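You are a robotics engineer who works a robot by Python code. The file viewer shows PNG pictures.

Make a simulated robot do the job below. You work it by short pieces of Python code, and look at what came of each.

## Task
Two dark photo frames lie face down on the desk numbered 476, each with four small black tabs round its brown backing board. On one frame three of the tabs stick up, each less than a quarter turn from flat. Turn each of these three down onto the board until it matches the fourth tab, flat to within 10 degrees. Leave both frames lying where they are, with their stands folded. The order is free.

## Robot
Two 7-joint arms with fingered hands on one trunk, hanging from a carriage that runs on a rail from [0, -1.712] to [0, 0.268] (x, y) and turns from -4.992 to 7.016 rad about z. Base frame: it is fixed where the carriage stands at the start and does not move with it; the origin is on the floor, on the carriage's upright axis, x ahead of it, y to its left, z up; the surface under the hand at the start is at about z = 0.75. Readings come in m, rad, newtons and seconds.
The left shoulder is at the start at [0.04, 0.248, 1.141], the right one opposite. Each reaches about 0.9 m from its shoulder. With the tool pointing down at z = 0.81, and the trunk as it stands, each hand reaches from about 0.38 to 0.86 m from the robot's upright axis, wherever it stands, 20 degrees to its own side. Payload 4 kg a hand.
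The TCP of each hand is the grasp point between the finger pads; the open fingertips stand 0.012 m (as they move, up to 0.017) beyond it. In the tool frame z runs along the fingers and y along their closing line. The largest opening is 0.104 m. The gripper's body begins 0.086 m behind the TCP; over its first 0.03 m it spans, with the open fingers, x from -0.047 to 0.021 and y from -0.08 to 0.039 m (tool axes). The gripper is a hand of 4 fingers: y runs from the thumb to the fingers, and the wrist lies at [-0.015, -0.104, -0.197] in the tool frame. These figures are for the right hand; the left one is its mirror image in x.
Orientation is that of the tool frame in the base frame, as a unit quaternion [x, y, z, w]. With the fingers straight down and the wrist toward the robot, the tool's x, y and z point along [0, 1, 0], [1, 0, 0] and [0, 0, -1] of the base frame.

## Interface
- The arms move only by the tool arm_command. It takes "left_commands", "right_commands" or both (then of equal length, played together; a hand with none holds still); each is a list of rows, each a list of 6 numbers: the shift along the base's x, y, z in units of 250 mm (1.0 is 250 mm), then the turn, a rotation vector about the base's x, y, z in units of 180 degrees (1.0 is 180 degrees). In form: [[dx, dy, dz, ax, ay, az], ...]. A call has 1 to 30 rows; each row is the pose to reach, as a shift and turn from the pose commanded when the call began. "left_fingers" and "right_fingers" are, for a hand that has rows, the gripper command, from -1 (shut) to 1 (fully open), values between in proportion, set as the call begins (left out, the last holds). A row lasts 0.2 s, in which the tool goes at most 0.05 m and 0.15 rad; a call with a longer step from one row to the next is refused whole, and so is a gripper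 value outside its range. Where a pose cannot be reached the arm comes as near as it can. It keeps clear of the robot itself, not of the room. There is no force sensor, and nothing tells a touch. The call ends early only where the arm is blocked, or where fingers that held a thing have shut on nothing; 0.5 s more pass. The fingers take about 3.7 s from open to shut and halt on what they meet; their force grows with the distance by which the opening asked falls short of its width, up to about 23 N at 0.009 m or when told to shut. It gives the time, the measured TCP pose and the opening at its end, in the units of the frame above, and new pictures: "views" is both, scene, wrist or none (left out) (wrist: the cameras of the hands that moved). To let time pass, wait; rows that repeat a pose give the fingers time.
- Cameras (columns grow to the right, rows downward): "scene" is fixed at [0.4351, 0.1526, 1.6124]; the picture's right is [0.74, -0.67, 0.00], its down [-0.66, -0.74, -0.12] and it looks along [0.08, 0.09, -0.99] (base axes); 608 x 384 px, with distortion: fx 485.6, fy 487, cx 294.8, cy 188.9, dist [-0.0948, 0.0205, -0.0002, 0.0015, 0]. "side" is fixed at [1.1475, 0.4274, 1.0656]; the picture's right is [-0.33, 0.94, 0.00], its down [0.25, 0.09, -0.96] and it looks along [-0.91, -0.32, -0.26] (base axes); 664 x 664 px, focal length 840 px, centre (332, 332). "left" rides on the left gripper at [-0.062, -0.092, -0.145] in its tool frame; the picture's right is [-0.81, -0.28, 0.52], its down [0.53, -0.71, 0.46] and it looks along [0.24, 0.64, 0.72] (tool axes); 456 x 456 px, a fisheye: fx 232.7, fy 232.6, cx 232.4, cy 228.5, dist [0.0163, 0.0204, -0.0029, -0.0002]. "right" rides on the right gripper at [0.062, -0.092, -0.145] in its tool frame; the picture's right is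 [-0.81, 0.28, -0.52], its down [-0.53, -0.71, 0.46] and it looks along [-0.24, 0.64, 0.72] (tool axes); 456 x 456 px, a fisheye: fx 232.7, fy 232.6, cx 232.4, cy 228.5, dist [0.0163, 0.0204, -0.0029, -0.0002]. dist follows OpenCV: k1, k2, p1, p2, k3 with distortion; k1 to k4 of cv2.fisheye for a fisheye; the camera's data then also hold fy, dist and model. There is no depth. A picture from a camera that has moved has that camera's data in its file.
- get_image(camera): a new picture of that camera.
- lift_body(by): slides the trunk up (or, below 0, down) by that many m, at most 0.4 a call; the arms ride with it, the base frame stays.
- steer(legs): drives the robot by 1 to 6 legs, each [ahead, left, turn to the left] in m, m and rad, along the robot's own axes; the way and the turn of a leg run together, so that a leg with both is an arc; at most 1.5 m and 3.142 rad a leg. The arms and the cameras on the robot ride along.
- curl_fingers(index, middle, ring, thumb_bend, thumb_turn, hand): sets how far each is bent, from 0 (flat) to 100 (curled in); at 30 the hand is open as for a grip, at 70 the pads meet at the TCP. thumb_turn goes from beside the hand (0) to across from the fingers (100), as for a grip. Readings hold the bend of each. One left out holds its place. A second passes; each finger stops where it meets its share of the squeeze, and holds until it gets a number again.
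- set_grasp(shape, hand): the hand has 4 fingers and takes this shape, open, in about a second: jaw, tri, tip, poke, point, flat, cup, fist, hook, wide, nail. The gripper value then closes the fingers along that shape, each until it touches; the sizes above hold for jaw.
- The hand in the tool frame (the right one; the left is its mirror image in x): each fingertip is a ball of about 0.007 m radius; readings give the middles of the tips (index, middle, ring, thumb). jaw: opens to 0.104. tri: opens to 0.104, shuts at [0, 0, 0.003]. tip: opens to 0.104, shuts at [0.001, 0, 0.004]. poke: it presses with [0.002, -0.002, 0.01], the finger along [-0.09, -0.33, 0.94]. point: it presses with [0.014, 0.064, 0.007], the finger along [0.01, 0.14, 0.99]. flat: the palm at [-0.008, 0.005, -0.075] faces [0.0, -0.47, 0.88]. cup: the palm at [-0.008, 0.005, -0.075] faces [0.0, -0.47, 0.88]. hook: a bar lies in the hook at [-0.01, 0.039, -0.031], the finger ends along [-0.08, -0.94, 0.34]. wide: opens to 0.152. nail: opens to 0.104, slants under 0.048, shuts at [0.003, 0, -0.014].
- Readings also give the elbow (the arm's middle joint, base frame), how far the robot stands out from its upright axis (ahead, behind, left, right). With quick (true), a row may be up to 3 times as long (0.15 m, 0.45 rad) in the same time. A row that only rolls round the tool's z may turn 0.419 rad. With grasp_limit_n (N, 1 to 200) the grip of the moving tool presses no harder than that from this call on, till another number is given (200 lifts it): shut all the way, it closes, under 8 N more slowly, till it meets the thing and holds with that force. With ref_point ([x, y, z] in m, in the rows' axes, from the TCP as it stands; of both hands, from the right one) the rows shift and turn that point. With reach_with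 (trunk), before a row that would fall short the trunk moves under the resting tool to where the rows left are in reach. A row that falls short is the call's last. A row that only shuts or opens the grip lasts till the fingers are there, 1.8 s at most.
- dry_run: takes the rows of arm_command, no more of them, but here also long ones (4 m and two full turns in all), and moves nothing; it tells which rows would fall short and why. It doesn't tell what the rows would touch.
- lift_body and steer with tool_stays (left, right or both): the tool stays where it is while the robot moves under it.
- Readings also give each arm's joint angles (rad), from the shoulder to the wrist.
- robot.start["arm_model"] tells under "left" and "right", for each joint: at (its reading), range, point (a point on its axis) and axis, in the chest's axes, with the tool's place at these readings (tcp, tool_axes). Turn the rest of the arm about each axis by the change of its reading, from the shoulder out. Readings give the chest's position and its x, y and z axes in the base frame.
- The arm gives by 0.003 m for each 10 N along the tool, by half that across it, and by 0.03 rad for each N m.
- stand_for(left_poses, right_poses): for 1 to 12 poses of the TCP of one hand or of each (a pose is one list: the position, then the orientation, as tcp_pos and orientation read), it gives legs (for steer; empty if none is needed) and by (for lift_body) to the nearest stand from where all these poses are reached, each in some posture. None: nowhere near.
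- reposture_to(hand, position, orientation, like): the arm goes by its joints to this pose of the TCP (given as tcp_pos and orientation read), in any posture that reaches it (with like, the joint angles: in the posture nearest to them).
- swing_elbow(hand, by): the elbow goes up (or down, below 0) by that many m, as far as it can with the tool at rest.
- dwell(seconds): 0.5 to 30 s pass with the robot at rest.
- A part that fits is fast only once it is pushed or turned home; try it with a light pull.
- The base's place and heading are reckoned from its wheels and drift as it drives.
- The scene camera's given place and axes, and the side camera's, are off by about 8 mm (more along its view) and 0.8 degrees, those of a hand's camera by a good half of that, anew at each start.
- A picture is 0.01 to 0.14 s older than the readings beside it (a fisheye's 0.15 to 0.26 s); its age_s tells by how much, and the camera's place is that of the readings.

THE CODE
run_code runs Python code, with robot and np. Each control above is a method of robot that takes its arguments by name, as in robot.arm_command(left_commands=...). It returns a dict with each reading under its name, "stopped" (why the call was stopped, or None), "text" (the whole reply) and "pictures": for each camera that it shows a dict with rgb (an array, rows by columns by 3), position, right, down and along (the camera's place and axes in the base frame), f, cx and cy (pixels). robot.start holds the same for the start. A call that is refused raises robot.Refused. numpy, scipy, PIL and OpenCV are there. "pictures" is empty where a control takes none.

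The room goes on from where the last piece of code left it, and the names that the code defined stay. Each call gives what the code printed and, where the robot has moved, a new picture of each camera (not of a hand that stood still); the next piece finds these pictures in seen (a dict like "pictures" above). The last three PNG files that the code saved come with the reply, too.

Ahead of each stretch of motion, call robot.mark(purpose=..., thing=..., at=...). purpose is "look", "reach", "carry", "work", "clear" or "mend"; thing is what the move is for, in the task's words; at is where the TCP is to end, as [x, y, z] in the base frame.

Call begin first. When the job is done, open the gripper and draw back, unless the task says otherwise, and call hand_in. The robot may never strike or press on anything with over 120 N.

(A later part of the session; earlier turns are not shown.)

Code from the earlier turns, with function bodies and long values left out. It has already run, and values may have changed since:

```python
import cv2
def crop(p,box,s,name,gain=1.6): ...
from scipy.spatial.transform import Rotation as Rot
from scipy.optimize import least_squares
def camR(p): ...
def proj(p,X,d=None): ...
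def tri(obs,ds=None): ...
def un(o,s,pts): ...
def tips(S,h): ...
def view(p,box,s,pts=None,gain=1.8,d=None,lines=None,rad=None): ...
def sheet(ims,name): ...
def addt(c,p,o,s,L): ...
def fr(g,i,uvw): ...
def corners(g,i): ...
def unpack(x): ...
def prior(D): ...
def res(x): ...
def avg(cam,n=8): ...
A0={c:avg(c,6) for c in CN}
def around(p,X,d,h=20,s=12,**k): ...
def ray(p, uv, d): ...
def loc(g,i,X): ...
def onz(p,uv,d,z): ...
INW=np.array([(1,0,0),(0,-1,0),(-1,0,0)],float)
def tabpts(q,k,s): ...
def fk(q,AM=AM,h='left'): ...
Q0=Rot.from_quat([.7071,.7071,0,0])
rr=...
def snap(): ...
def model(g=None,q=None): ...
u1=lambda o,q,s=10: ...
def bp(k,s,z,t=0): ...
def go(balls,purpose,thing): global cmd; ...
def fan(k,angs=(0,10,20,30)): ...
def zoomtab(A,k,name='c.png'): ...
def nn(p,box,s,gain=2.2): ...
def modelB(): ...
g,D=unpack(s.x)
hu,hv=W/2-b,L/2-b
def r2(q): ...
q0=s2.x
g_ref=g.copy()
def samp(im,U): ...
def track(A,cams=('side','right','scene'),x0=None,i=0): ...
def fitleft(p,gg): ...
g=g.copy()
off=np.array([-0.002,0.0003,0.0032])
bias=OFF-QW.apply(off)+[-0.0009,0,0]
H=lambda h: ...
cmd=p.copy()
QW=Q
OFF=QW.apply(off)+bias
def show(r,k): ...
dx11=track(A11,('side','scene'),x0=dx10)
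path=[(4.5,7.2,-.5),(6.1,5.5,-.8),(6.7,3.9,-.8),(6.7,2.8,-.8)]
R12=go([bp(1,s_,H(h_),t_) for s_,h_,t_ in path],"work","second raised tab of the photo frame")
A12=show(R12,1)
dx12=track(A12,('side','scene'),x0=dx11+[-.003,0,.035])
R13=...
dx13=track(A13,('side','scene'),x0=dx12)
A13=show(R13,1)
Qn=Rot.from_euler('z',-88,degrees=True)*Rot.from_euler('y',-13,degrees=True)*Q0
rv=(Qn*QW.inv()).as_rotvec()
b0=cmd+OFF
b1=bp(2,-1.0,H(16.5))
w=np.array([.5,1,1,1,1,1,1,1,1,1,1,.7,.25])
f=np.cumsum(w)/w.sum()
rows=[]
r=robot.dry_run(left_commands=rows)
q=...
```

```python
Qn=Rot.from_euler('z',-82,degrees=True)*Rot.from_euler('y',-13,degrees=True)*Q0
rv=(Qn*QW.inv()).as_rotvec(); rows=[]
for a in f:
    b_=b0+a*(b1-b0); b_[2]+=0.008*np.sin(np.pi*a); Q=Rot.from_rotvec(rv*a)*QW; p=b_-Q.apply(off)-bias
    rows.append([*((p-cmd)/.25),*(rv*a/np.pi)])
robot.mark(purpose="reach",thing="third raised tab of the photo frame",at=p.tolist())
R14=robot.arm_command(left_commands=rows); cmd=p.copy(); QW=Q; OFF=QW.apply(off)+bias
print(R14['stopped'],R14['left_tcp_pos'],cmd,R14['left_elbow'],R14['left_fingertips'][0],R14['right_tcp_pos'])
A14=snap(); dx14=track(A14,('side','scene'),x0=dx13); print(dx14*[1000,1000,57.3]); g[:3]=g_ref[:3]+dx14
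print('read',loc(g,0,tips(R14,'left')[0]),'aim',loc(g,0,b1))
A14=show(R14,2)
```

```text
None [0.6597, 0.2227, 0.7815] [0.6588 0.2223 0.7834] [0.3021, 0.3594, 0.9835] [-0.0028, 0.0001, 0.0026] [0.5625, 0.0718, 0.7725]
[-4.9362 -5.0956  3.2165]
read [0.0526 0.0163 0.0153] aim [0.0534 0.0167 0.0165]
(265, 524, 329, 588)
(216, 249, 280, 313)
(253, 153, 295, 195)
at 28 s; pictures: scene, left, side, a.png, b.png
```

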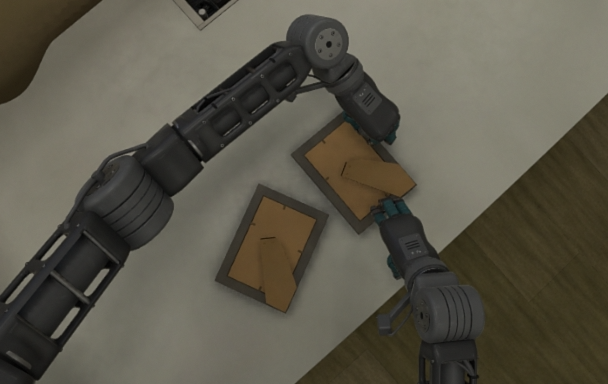

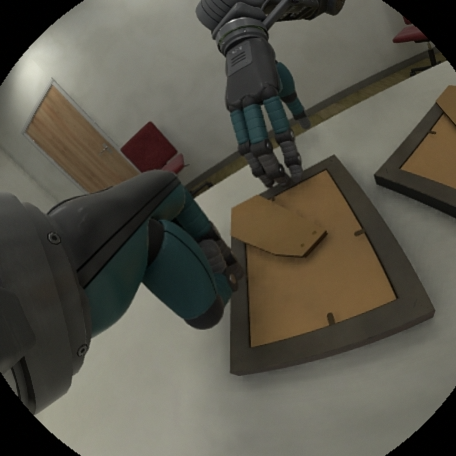

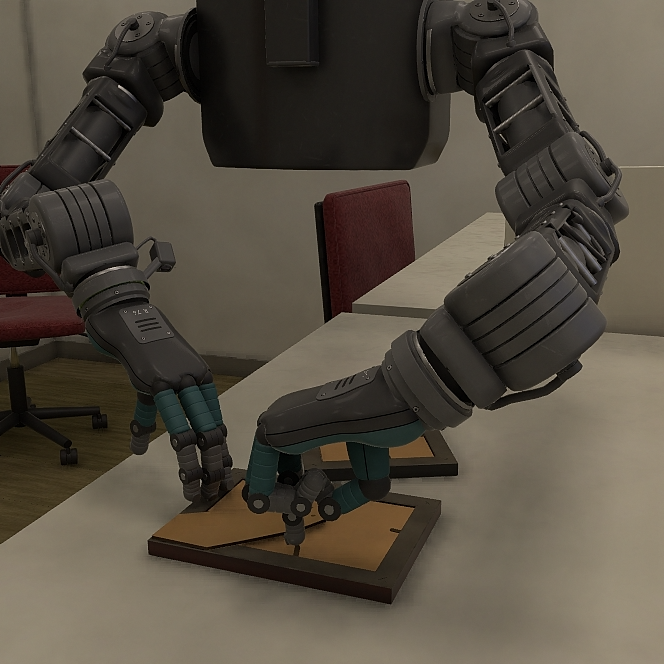

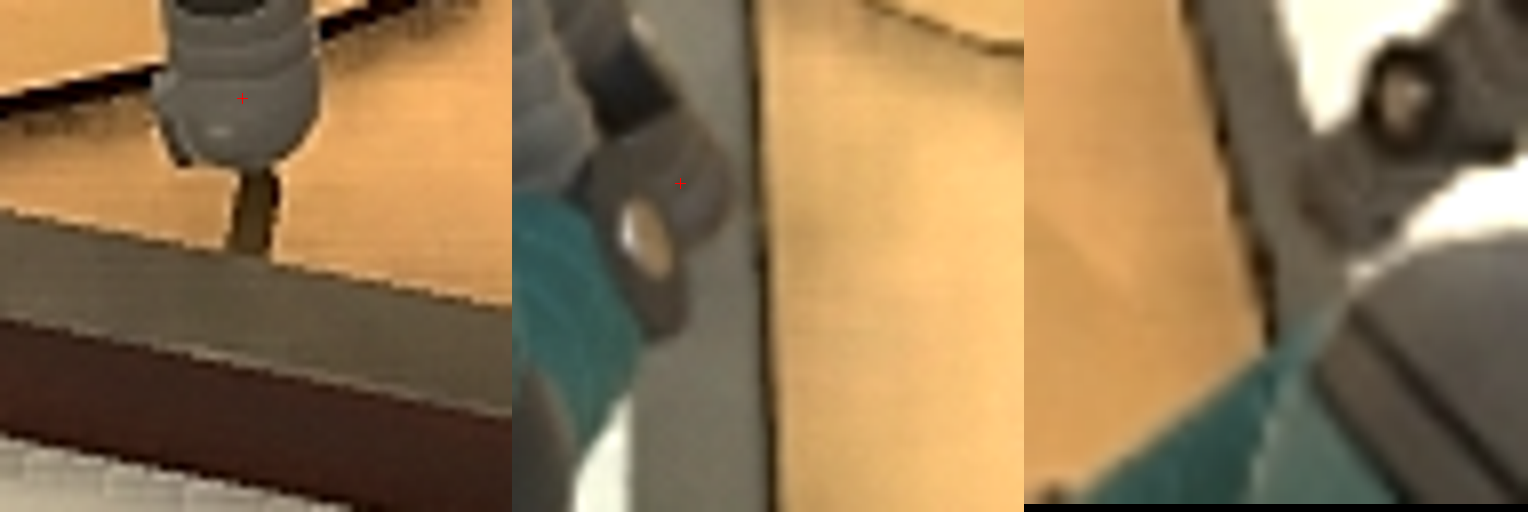

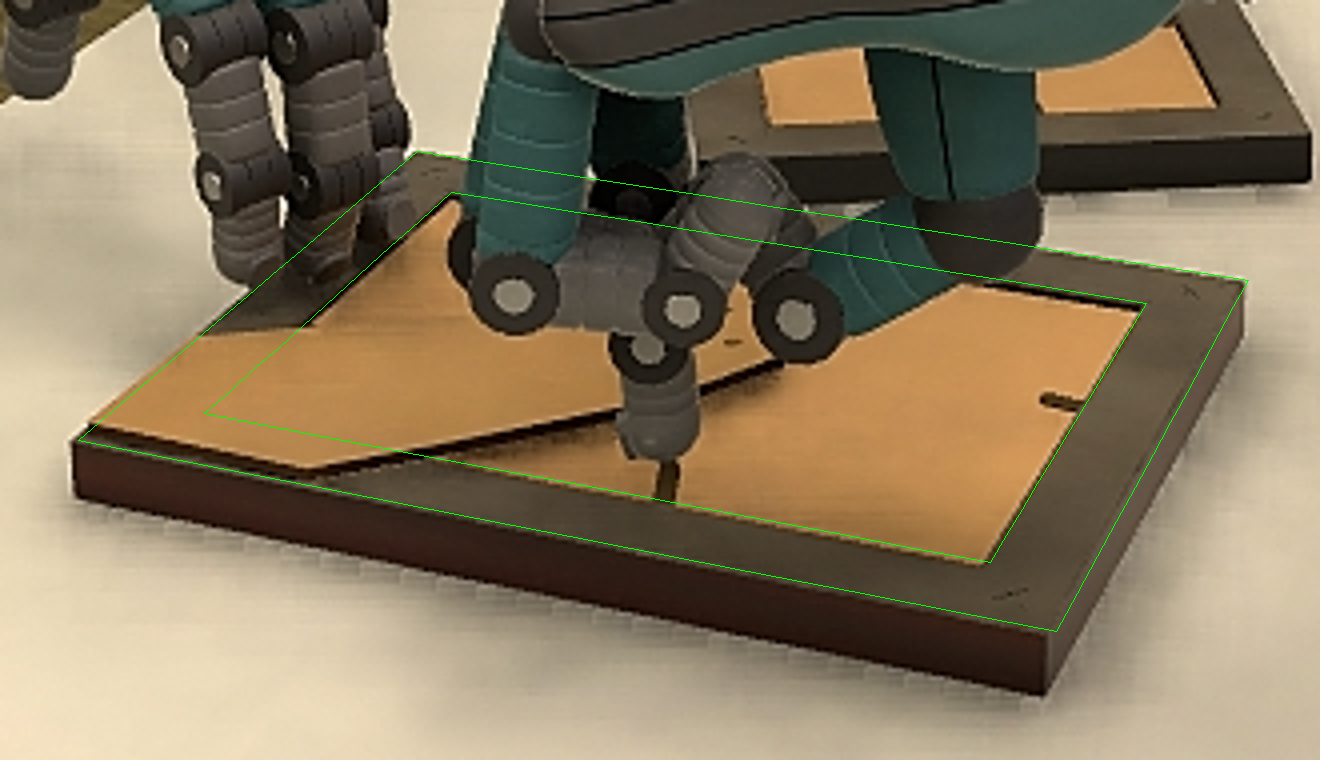

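```python
g[:3]=g_ref[:3]+dx13
d=fitleft(A14['left'],g); X,rs=tri([(A14['side'],u1((265,524),(245,90),8)),(A14['left'],u1((216,249),(675-512,188),8))],[D['side'],d]); print('seen',loc(g,0,X),rs)
print('read',loc(g,0,tips(R14,'left')[0]),'aim',loc(g,0,cmd+OFF),hu,q0[2])
```

```text
156 0.19625121140632507 [ 0.0013 -0.0007 -0.0014  0.0089  0.007   0.0174] cam shift [-0.0019  0.0007  0.0005]
seen [0.0518 0.0181 0.0157] [ 0.851   0.8774 -0.457  -1.345 ]
read [0.0517 0.0172 0.0153] aim [0.0524 0.0175 0.0165] 0.051449836534835286 0.01754351674803535
at 28 s; pictures: none, as the robot has not moved
```

```python
path=[(-0.2,13),(1.6,10.8),(3.5,8.8),(4.9,6.7),(5.6,4.8),(5.7,3.6)]
R15=go([bp(2,s_,H(h_)) for s_,h_ in path],"work","third raised tab of the photo frame"); A15=show(R15,2)
print(loc(g,0,tips(R15,'left')[0]),R15['right_tcp_pos'])
```

```text
stopped None t 29.4
cmd [0.6521 0.2224 0.7705] tcp [0.6535, 0.2232, 0.7705] [0.991, 0.071, 0.01, 0.113] bend [71.0, 93.0, 95.0, 100.0, 100.0] tip [-0.0022, -0.0003, 0.003]
ball [0.6514 0.2225 0.7675] aim [0.6511 0.2221 0.7672] elbow [0.2947, 0.3613, 0.9729]
(264, 524, 328, 588)
(204, 243, 268, 307)
(253, 154, 295, 196)
[0.046  0.0179 0.0039] [0.5626, 0.0722, 0.7725]
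at 30 s; pictures: scene, left, side, a.png, b.png
```

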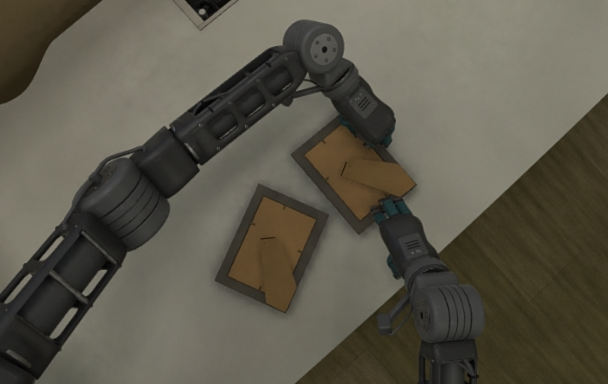

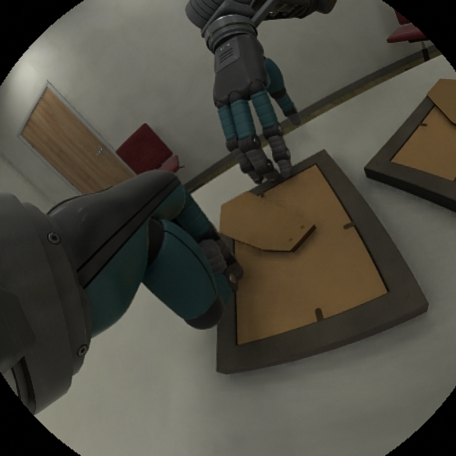

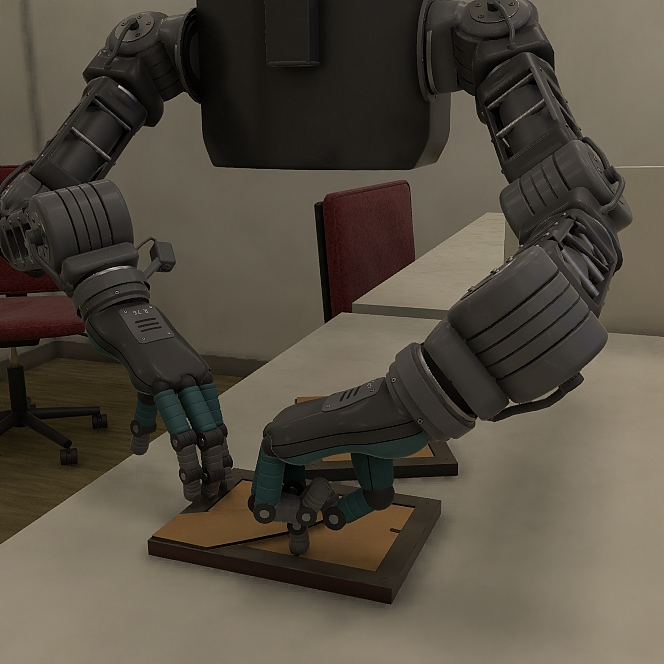

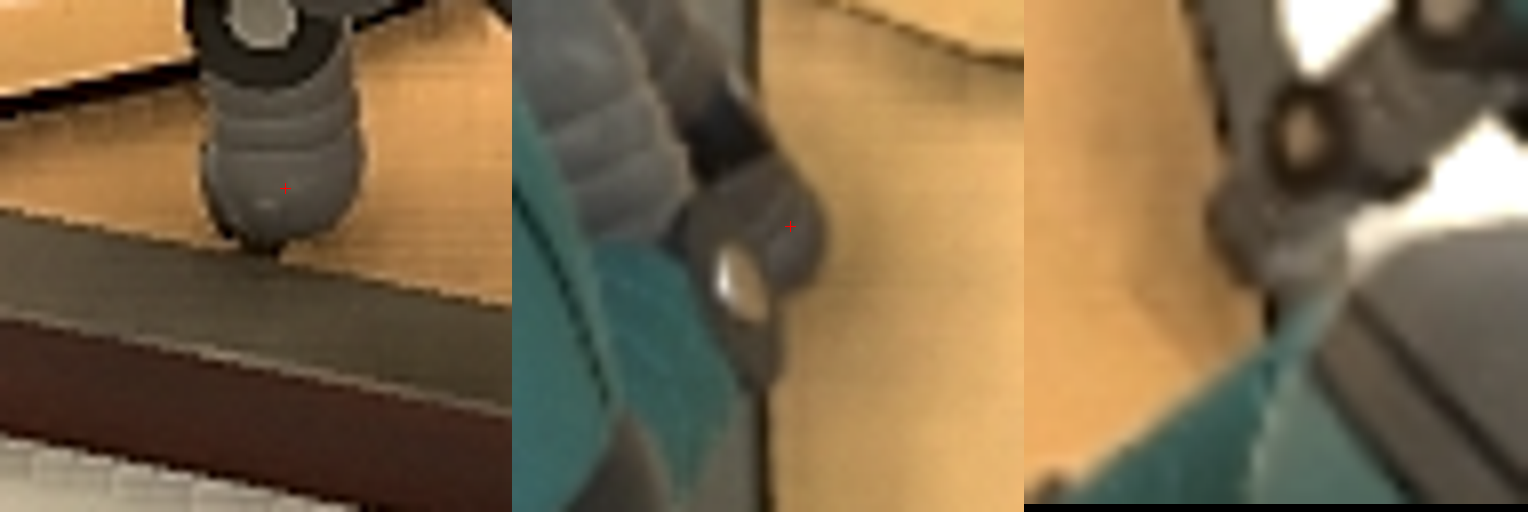

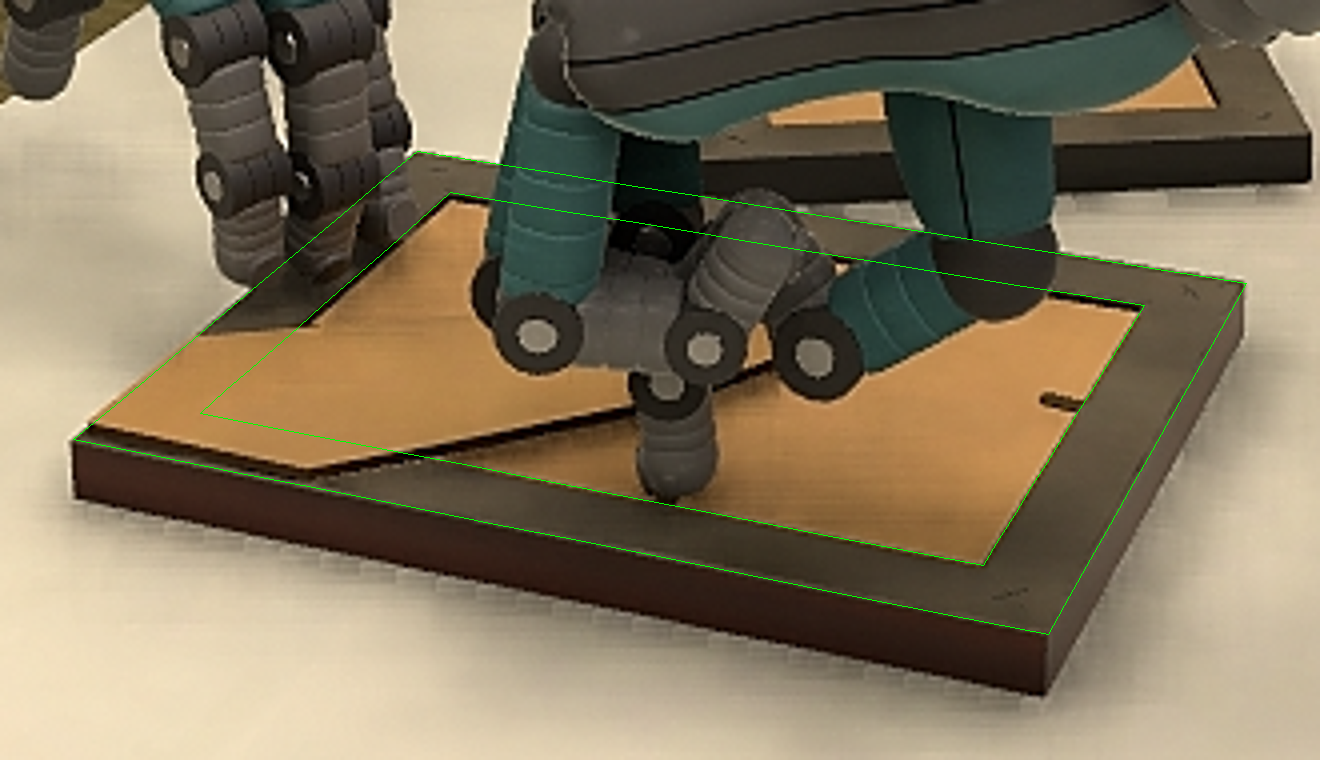

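```python
d=fitleft(A15['left'],g); X,rs=tri([(A15['side'],u1((264,524),(286,168),8)),(A15['left'],u1((204,243),(775-512,230),8))],[D['side'],d]); print('seen',loc(g,0,X),rs)
sheet([around(A15['left'],tabpts(q0,k,0)[0],d,h=16,s=16,pts=fan(k),gain=2.4) for k in (0,1)],'a.png')
```

```text
151 0.2048026659567443 [-0.0007  0.0006 -0.0024 -0.0026 -0.0081  0.0093] cam shift [-0.      0.0021  0.0014]
seen [0.046  0.0186 0.0053] [ 0.8117  0.847  -0.4314 -1.282 ]
(337, 205, 369, 237)
(305, 300, 337, 332)
at 30 s; pictures: a.png
```

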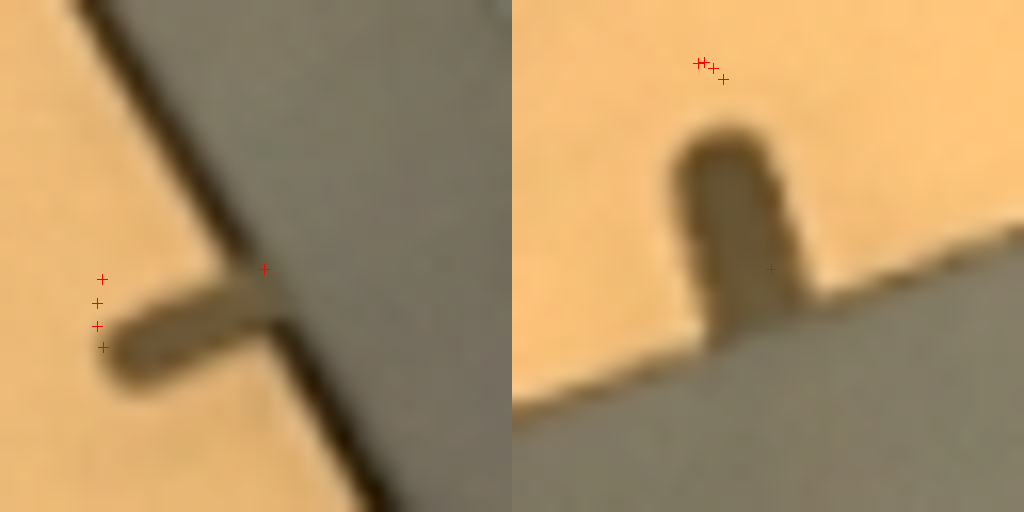

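```python
b0=cmd+OFF
R16=go([b0+[0,0,.007],b0+[-.002,.002,.020],b0+[-.005,.007,.031]],"clear","third raised tab of the photo frame")
A16=show(R16,2); zoomtab(A16,2)
```

```text
stopped None t 30.5
cmd [0.6471 0.2294 0.8015] tcp [0.6471, 0.2299, 0.8011] [0.991, 0.071, 0.009, 0.112] bend [71.0, 93.0, 95.0, 100.0, 100.0] tip [-0.0023, 0.0009, 0.0023]
ball [0.645  0.2282 0.7991] aim [0.6461 0.2291 0.7982] elbow [0.2872, 0.3775, 0.974]
(264, 524, 328, 588)
(214, 255, 278, 319)
(253, 154, 295, 196)
(282, 542, 310, 570)
(232, 273, 260, 301)
(260, 161, 288, 189)
(354, 129, 382, 157)
at 31 s; pictures: scene, left, side, a.png, b.png, c.png
```

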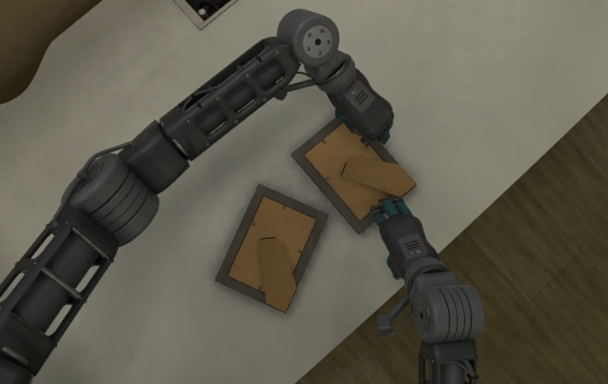

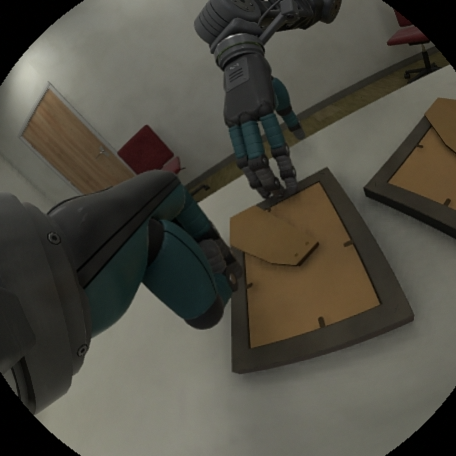

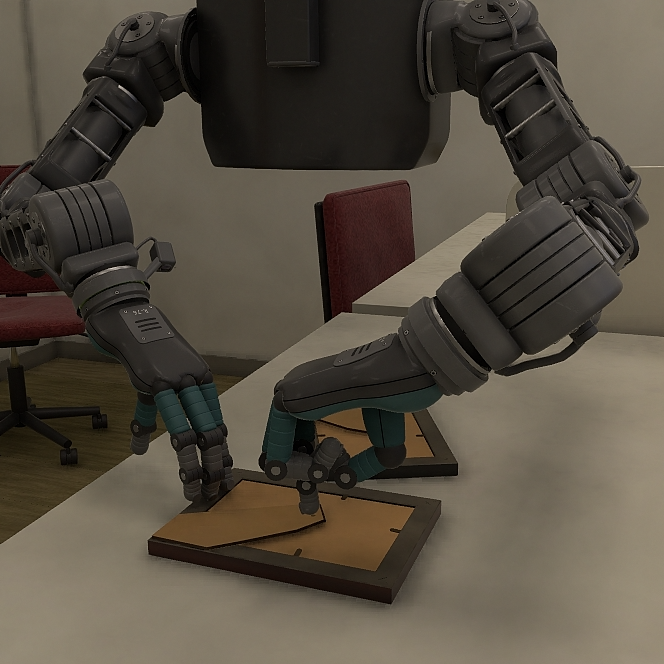

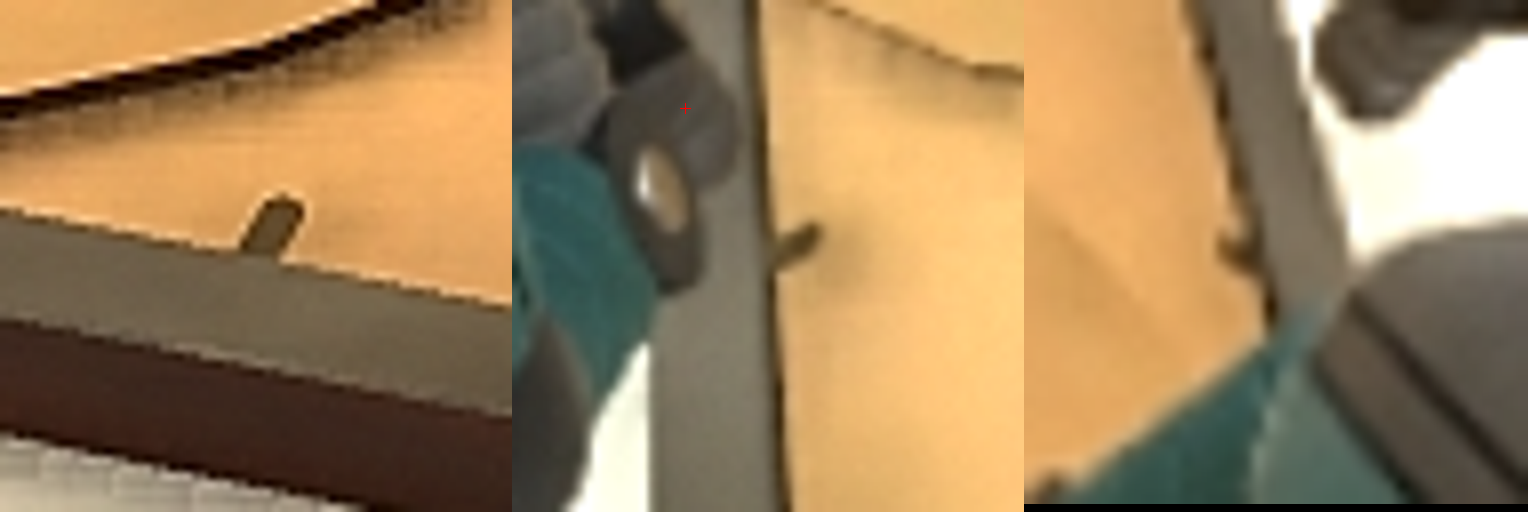

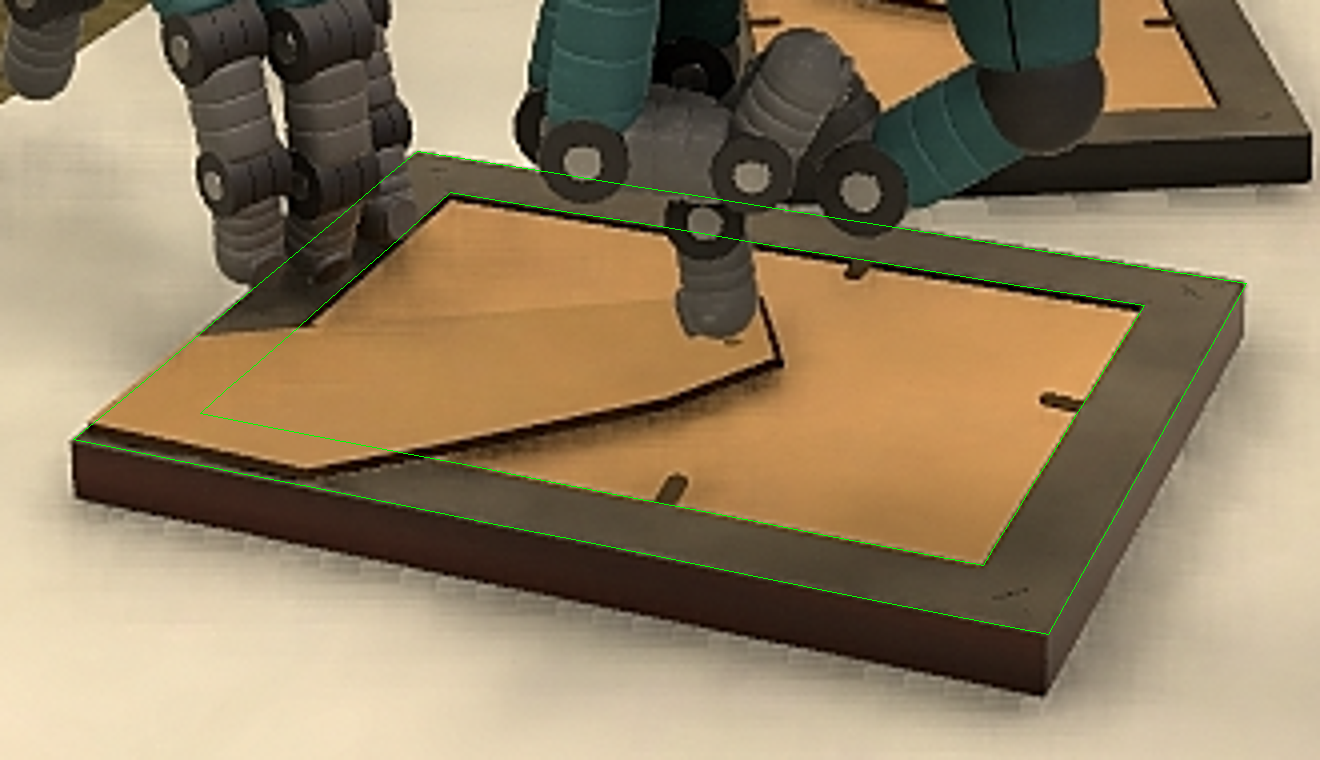

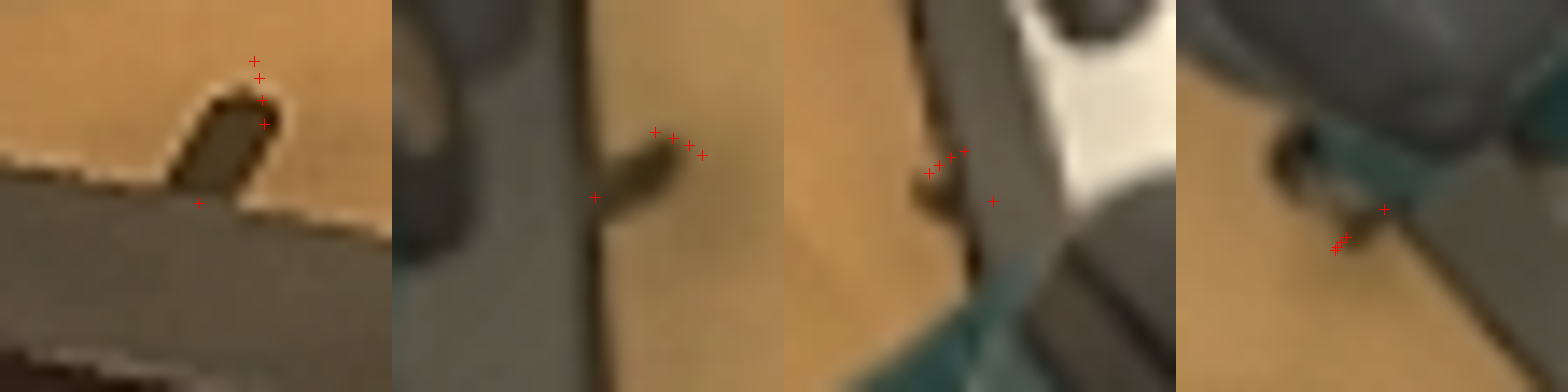

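```python
b0=cmd+OFF; b1=bp(2,6.2,H(11),.3)
R17=go([b0+(b1-b0)*[.6,.6,.4],b1,bp(2,6.3,H(6),.3),bp(2,6.4,H(3.2),.3),bp(2,6.4,H(1.2),.3)],"work","third raised tab of the photo frame")
A17=show(R17,2); print(loc(g,0,tips(R17,'left')[0]))
sheet([view(A['side'],(278,520,318,565),14,gain=2.8) for A in (A15,A17)],'c.png')
```

```text
stopped None t 32.0
cmd [0.6514 0.2221 0.7681] tcp [0.6535, 0.2219, 0.7714] [0.991, 0.071, 0.01, 0.114] bend [71.0, 93.0, 95.0, 100.0, 100.0] tip [-0.0032, 0.0, 0.0031]
ball [0.6504 0.2207 0.7684] aim [0.6504 0.2218 0.7648] elbow [0.2934, 0.3637, 0.9729]
(264, 524, 328, 588)
(202, 243, 266, 307)
(253, 154, 295, 196)
[0.0451 0.0162 0.0047]
at 33 s; pictures: scene, left, side, a.png, b.png, c.png
```

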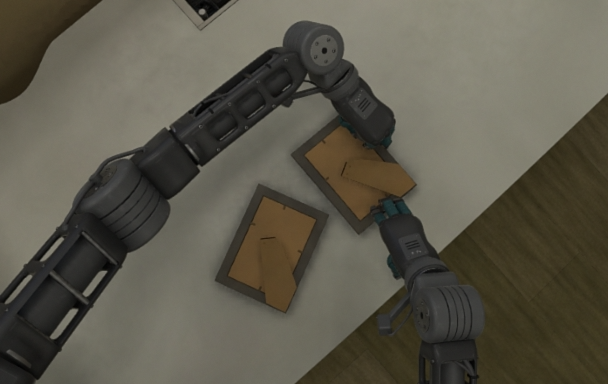

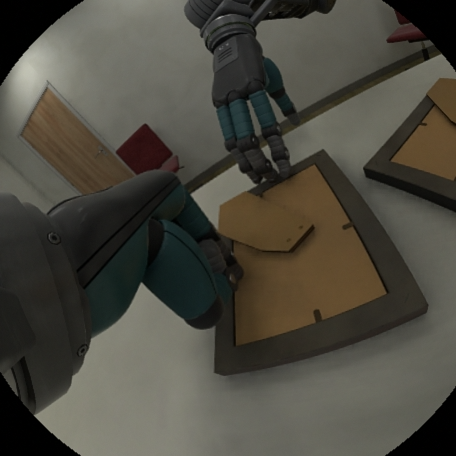

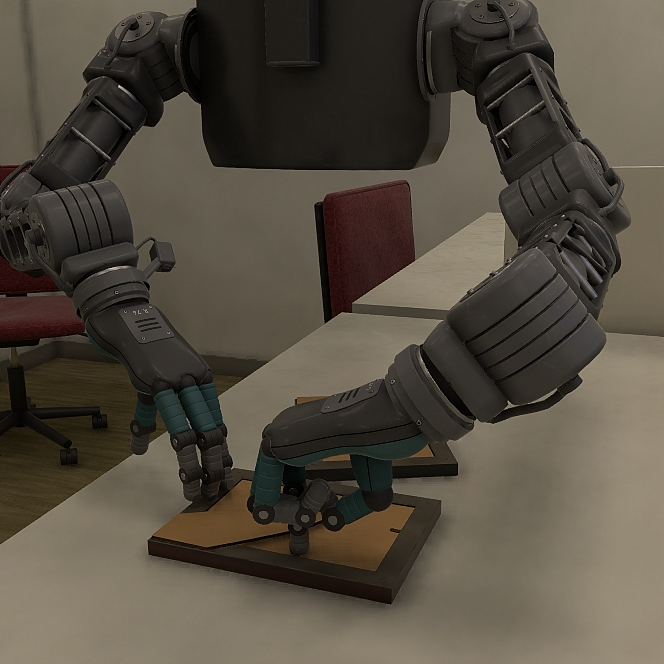

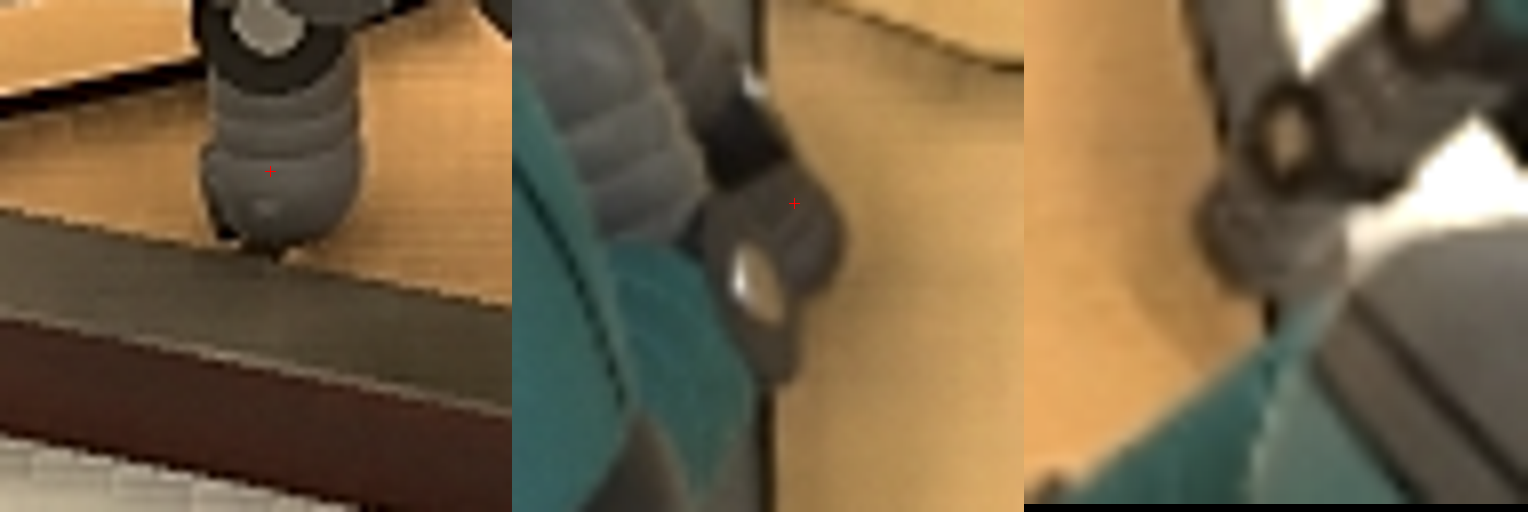

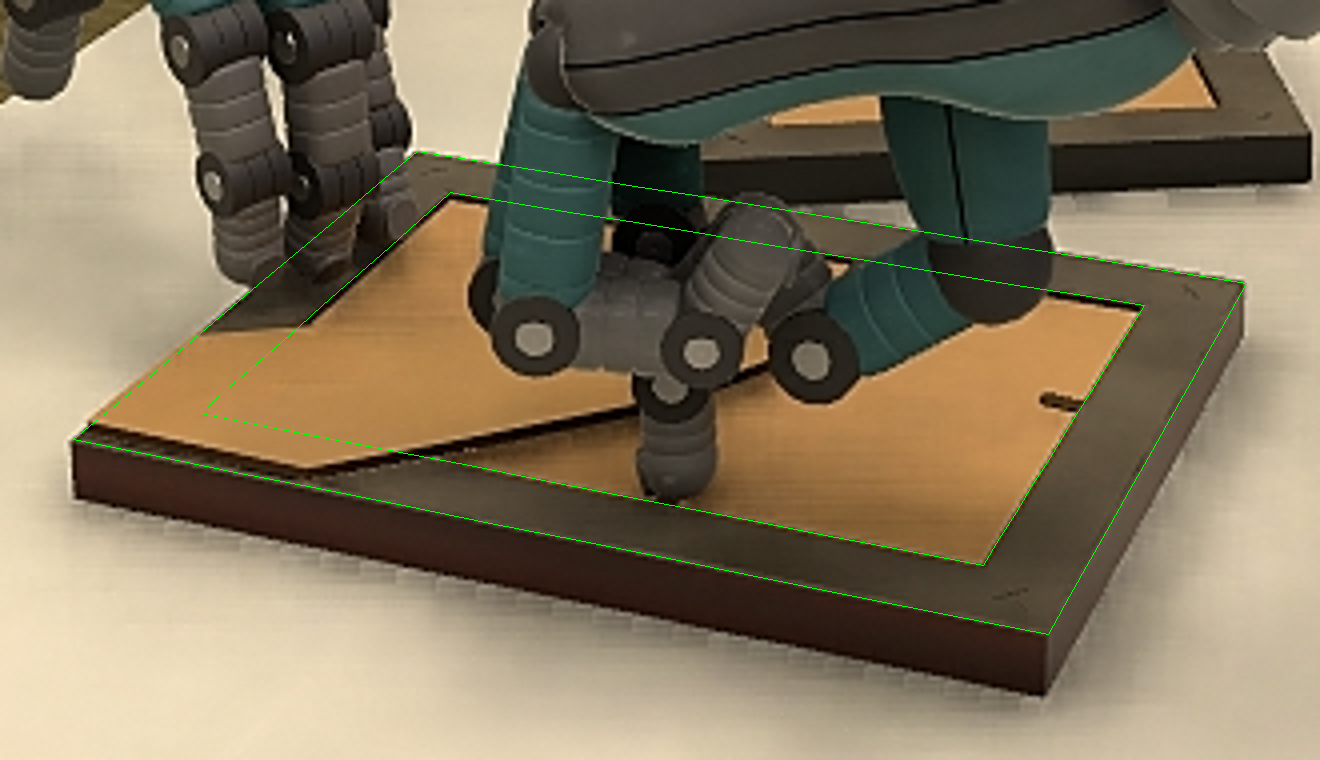

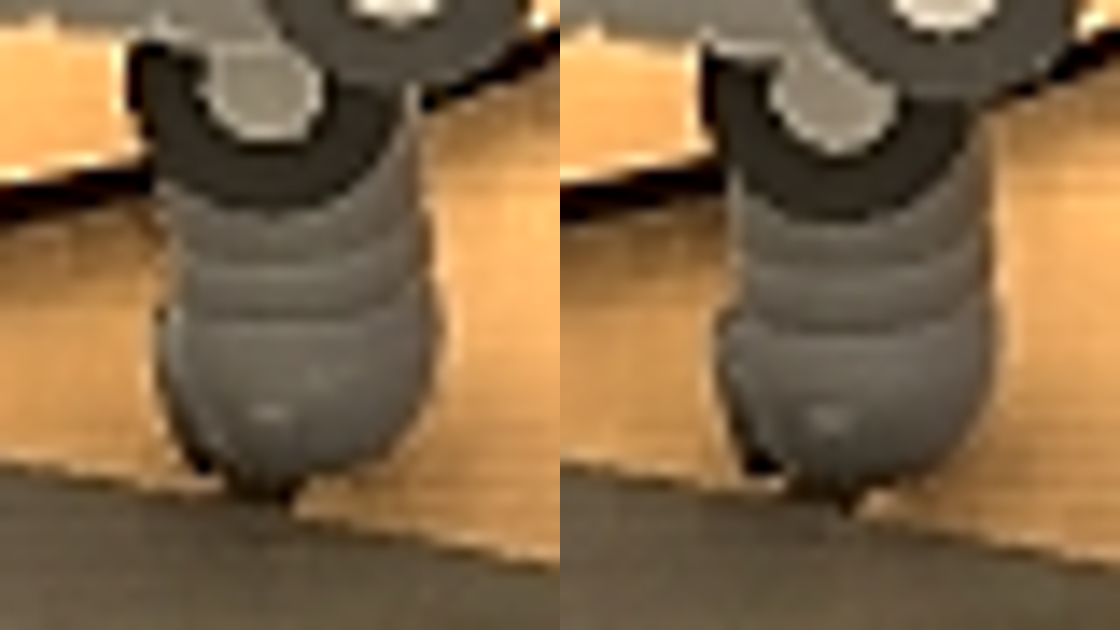

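```python
b0=cmd+OFF
R18=go([b0+[0,0,.008],b0+[-.002,.002,.022],b0+[-.005,.007,.033]],"clear","third raised tab of the photo frame")
A18=show(R18,2); zoomtab(A18,2)
```

```text
stopped None t 33.7
cmd [0.6464 0.2291 0.8011] tcp [0.6462, 0.2302, 0.7989] [0.991, 0.071, 0.009, 0.112] bend [71.0, 93.0, 95.0, 100.0, 100.0] tip [-0.0022, 0.0014, 0.003]
ball [0.6443 0.2279 0.7963] aim [0.6454 0.2288 0.7978] elbow [0.2883, 0.3776, 0.9726]
(264, 524, 328, 588)
(213, 255, 277, 319)
(253, 154, 295, 196)
(282, 542, 310, 570)
(231, 273, 259, 301)
(260, 161, 288, 189)
(354, 129, 382, 157)
at 34 s; pictures: scene, left, side, a.png, b.png, c.png
```

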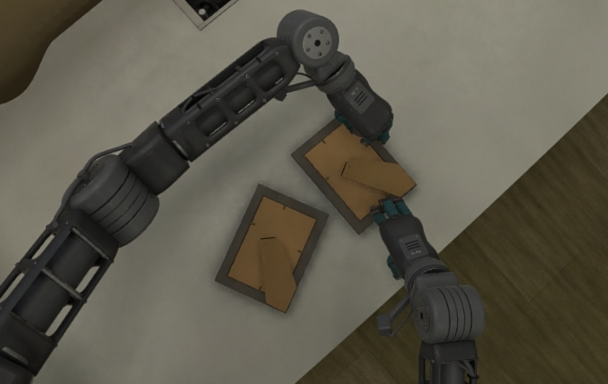

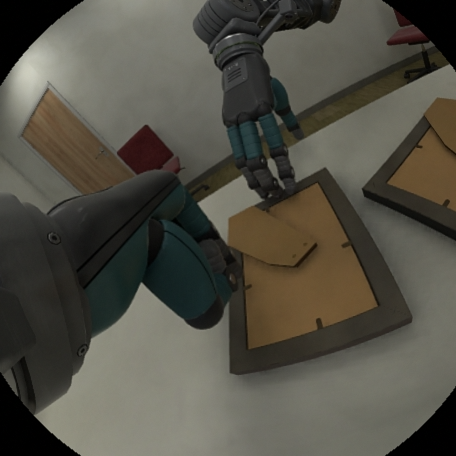

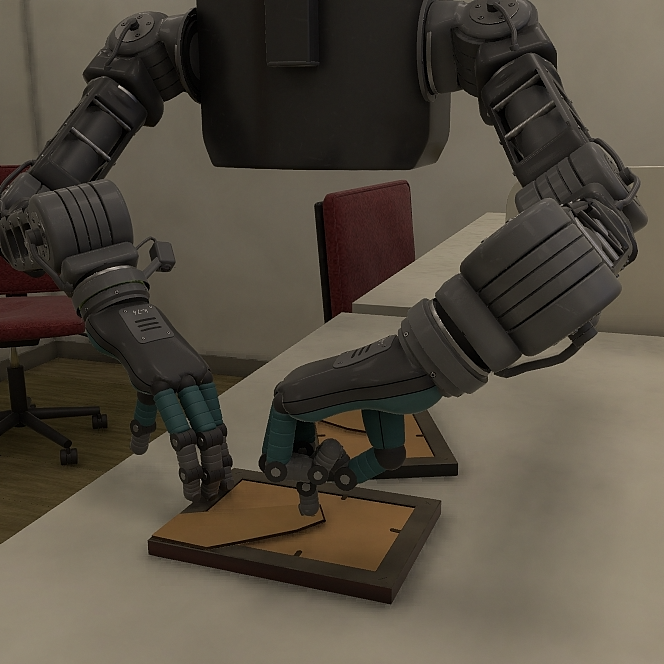

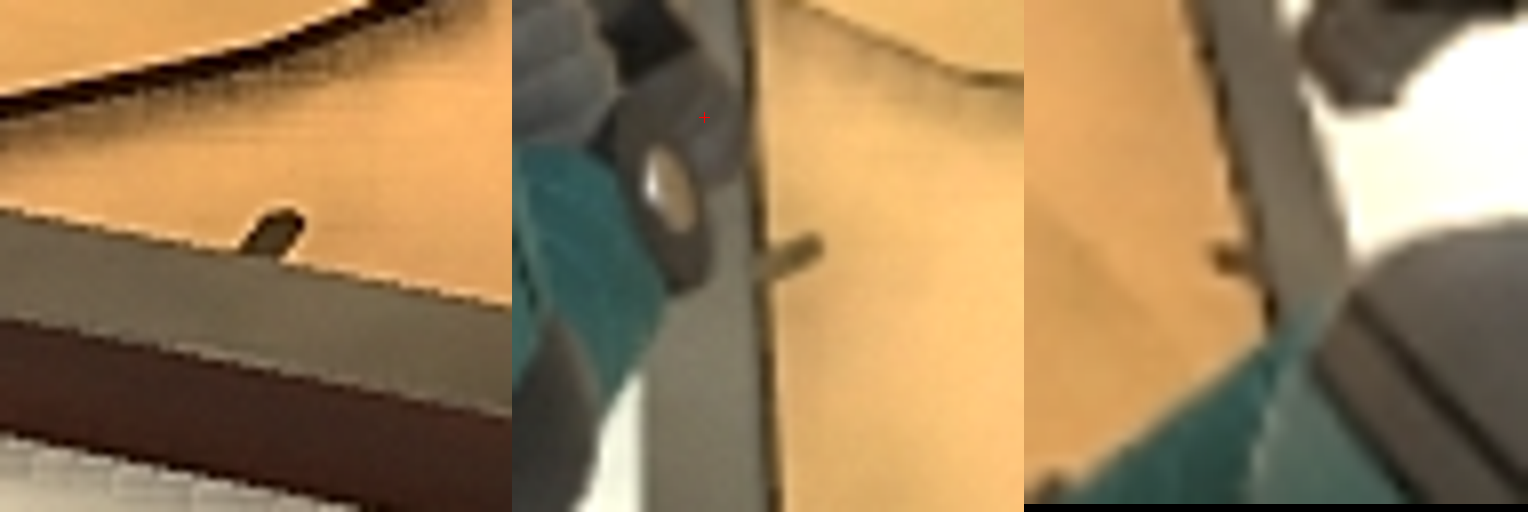

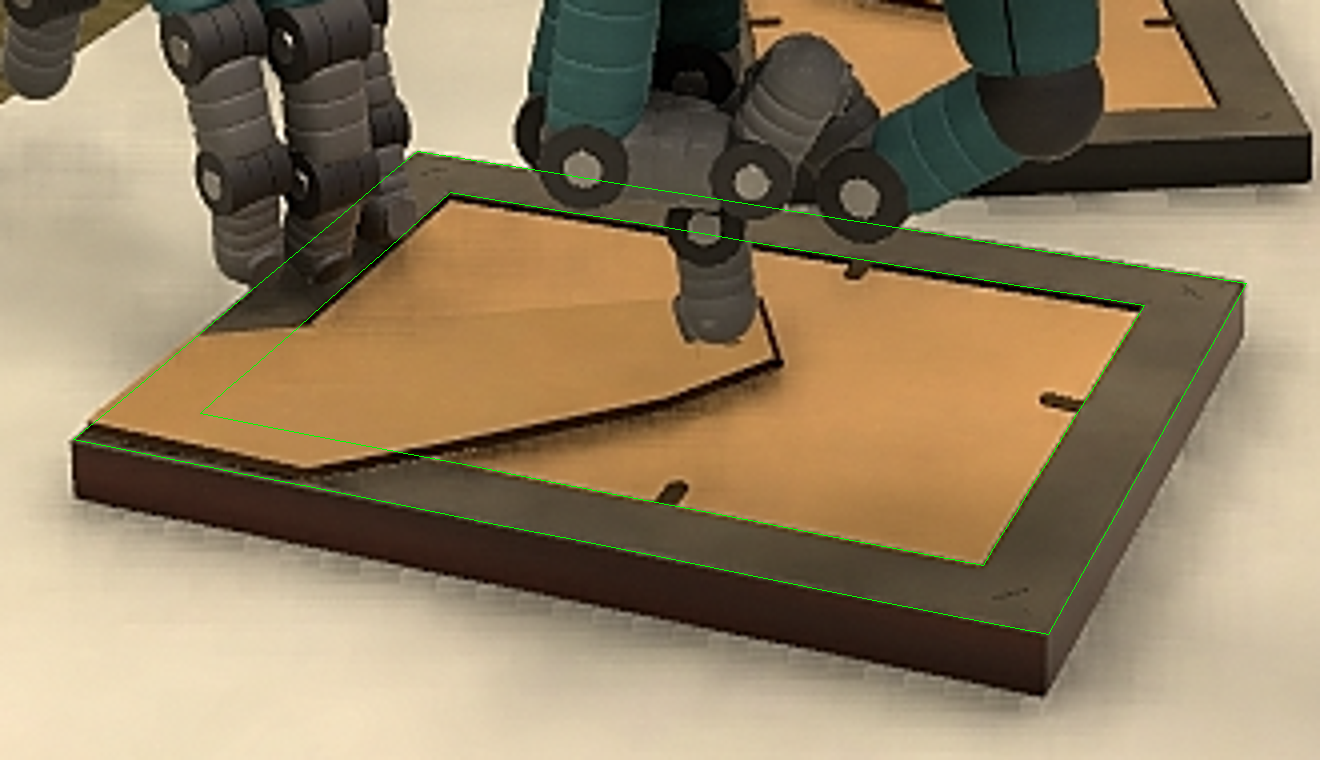

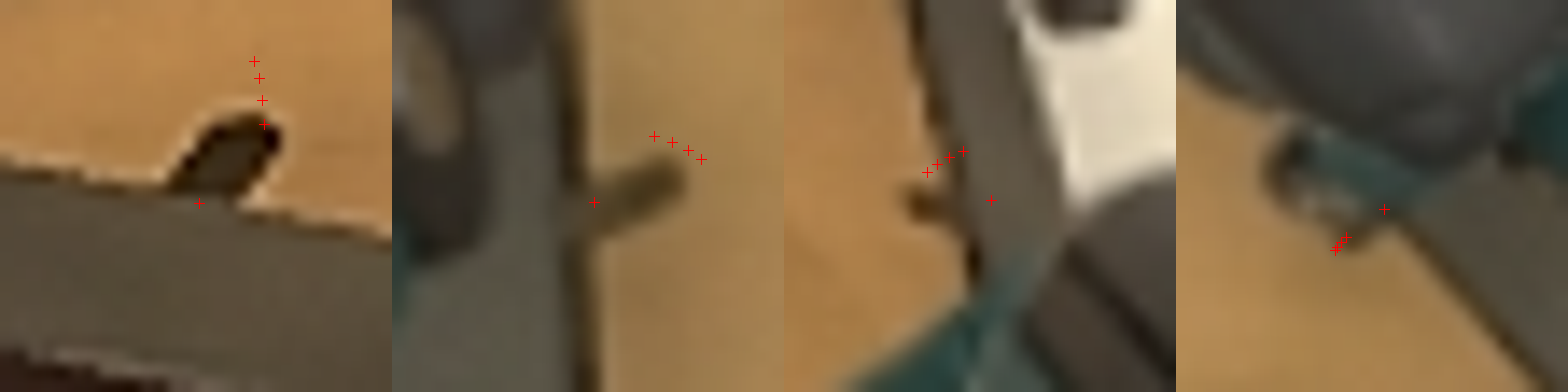

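```python
def tabangle(p,d,gg,i,base,inw):
    inw=np.array(inw,float); lat=np.cross([0,0,1],inw); base=np.array(base,float)
    u,v=np.round(proj(p,fr(gg,i,base+inw*.004),d)[0]).astype(int); h=12; SS=12
    im=p['rgb'][v-h:v+h,u-h:u+h,0].astype(float)
    def rast(X):
        U=(proj(p,fr(gg,i,X),d)-[u-h,v-h]+.5)*SS-.5; m=np.zeros((2*h*SS,2*h*SS),np.uint8)
        cv2.fillConvexPoly(m,cv2.convexHull(np.round(U).astype(np.int32)),1); return m.reshape(2*h,SS,2*h,SS).mean((1,3))
    zone=rast([base+inw*a+lat*b+[0,0,-.001] for a in(.0028,.014) for b in(-.009,.009)])>.99
    ol=[(0,-.002),(0,.002)]+[(.0064+.002*np.cos(t),.002*np.sin(t)) for t in np.linspace(-np.pi/2,np.pi/2,9)]
    best=[]
    for a in np.arange(-8,25,1.):
        e=inw*np.cos(np.radians(a))+np.array([0,0,np.sin(np.radians(a))])
        for t in np.arange(-.0006,.00061,.0002):
            m=rast([base+e*s+lat*(w+t)+[0,0,z] for s,w in ol for z in(0,-.0006)])
            best.append((np.corrcoef(m[zone],im[zone])[0,1],a,t*1000))
    return np.array(min(best))
for nm,A in (('before',A16),('now',A18)):
    print(nm,[tabangle(A['side'],D['side'],g,0,b_,INW[k]) for k,b_ in enumerate([(-hu,q0[0],0),(q0[1],hv,0),(hu,q0[2],0)])])
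print('control B',tabangle(A0['side'],D['side'],g,1,(-.009,hv,0),(0,-1,0)))
print('frame B shift',track(A18,('scene',),i=1)*[1000,1000,57.3])
view(A18['left'],(220,160,420,380),5,gain=2).save('a.png')
```

```text
numpy/lib/_function_base_impl.py:3065: RuntimeWarning: invalid value encountered in divide
  c /= stddev[:, None]
numpy/lib/_function_base_impl.py:3066: RuntimeWarning: invalid value encountered in divide
  c /= stddev[None, :]
before [array([-0.9827,  1.    , -0.4   ]), array([-0.9783,  0.    ,  0.    ]), array([-0.9762,  8.    ,  0.4   ])]
now [array([-0.9837,  1.    , -0.4   ]), array([-0.9766,  0.    ,  0.    ]), array([-0.9778, -1.    ,  0.4   ])]
control B [-0.9819 -3.      0.    ]
frame B shift [0.3894 0.8614 0.1515]
at 34 s; pictures: a.png
```

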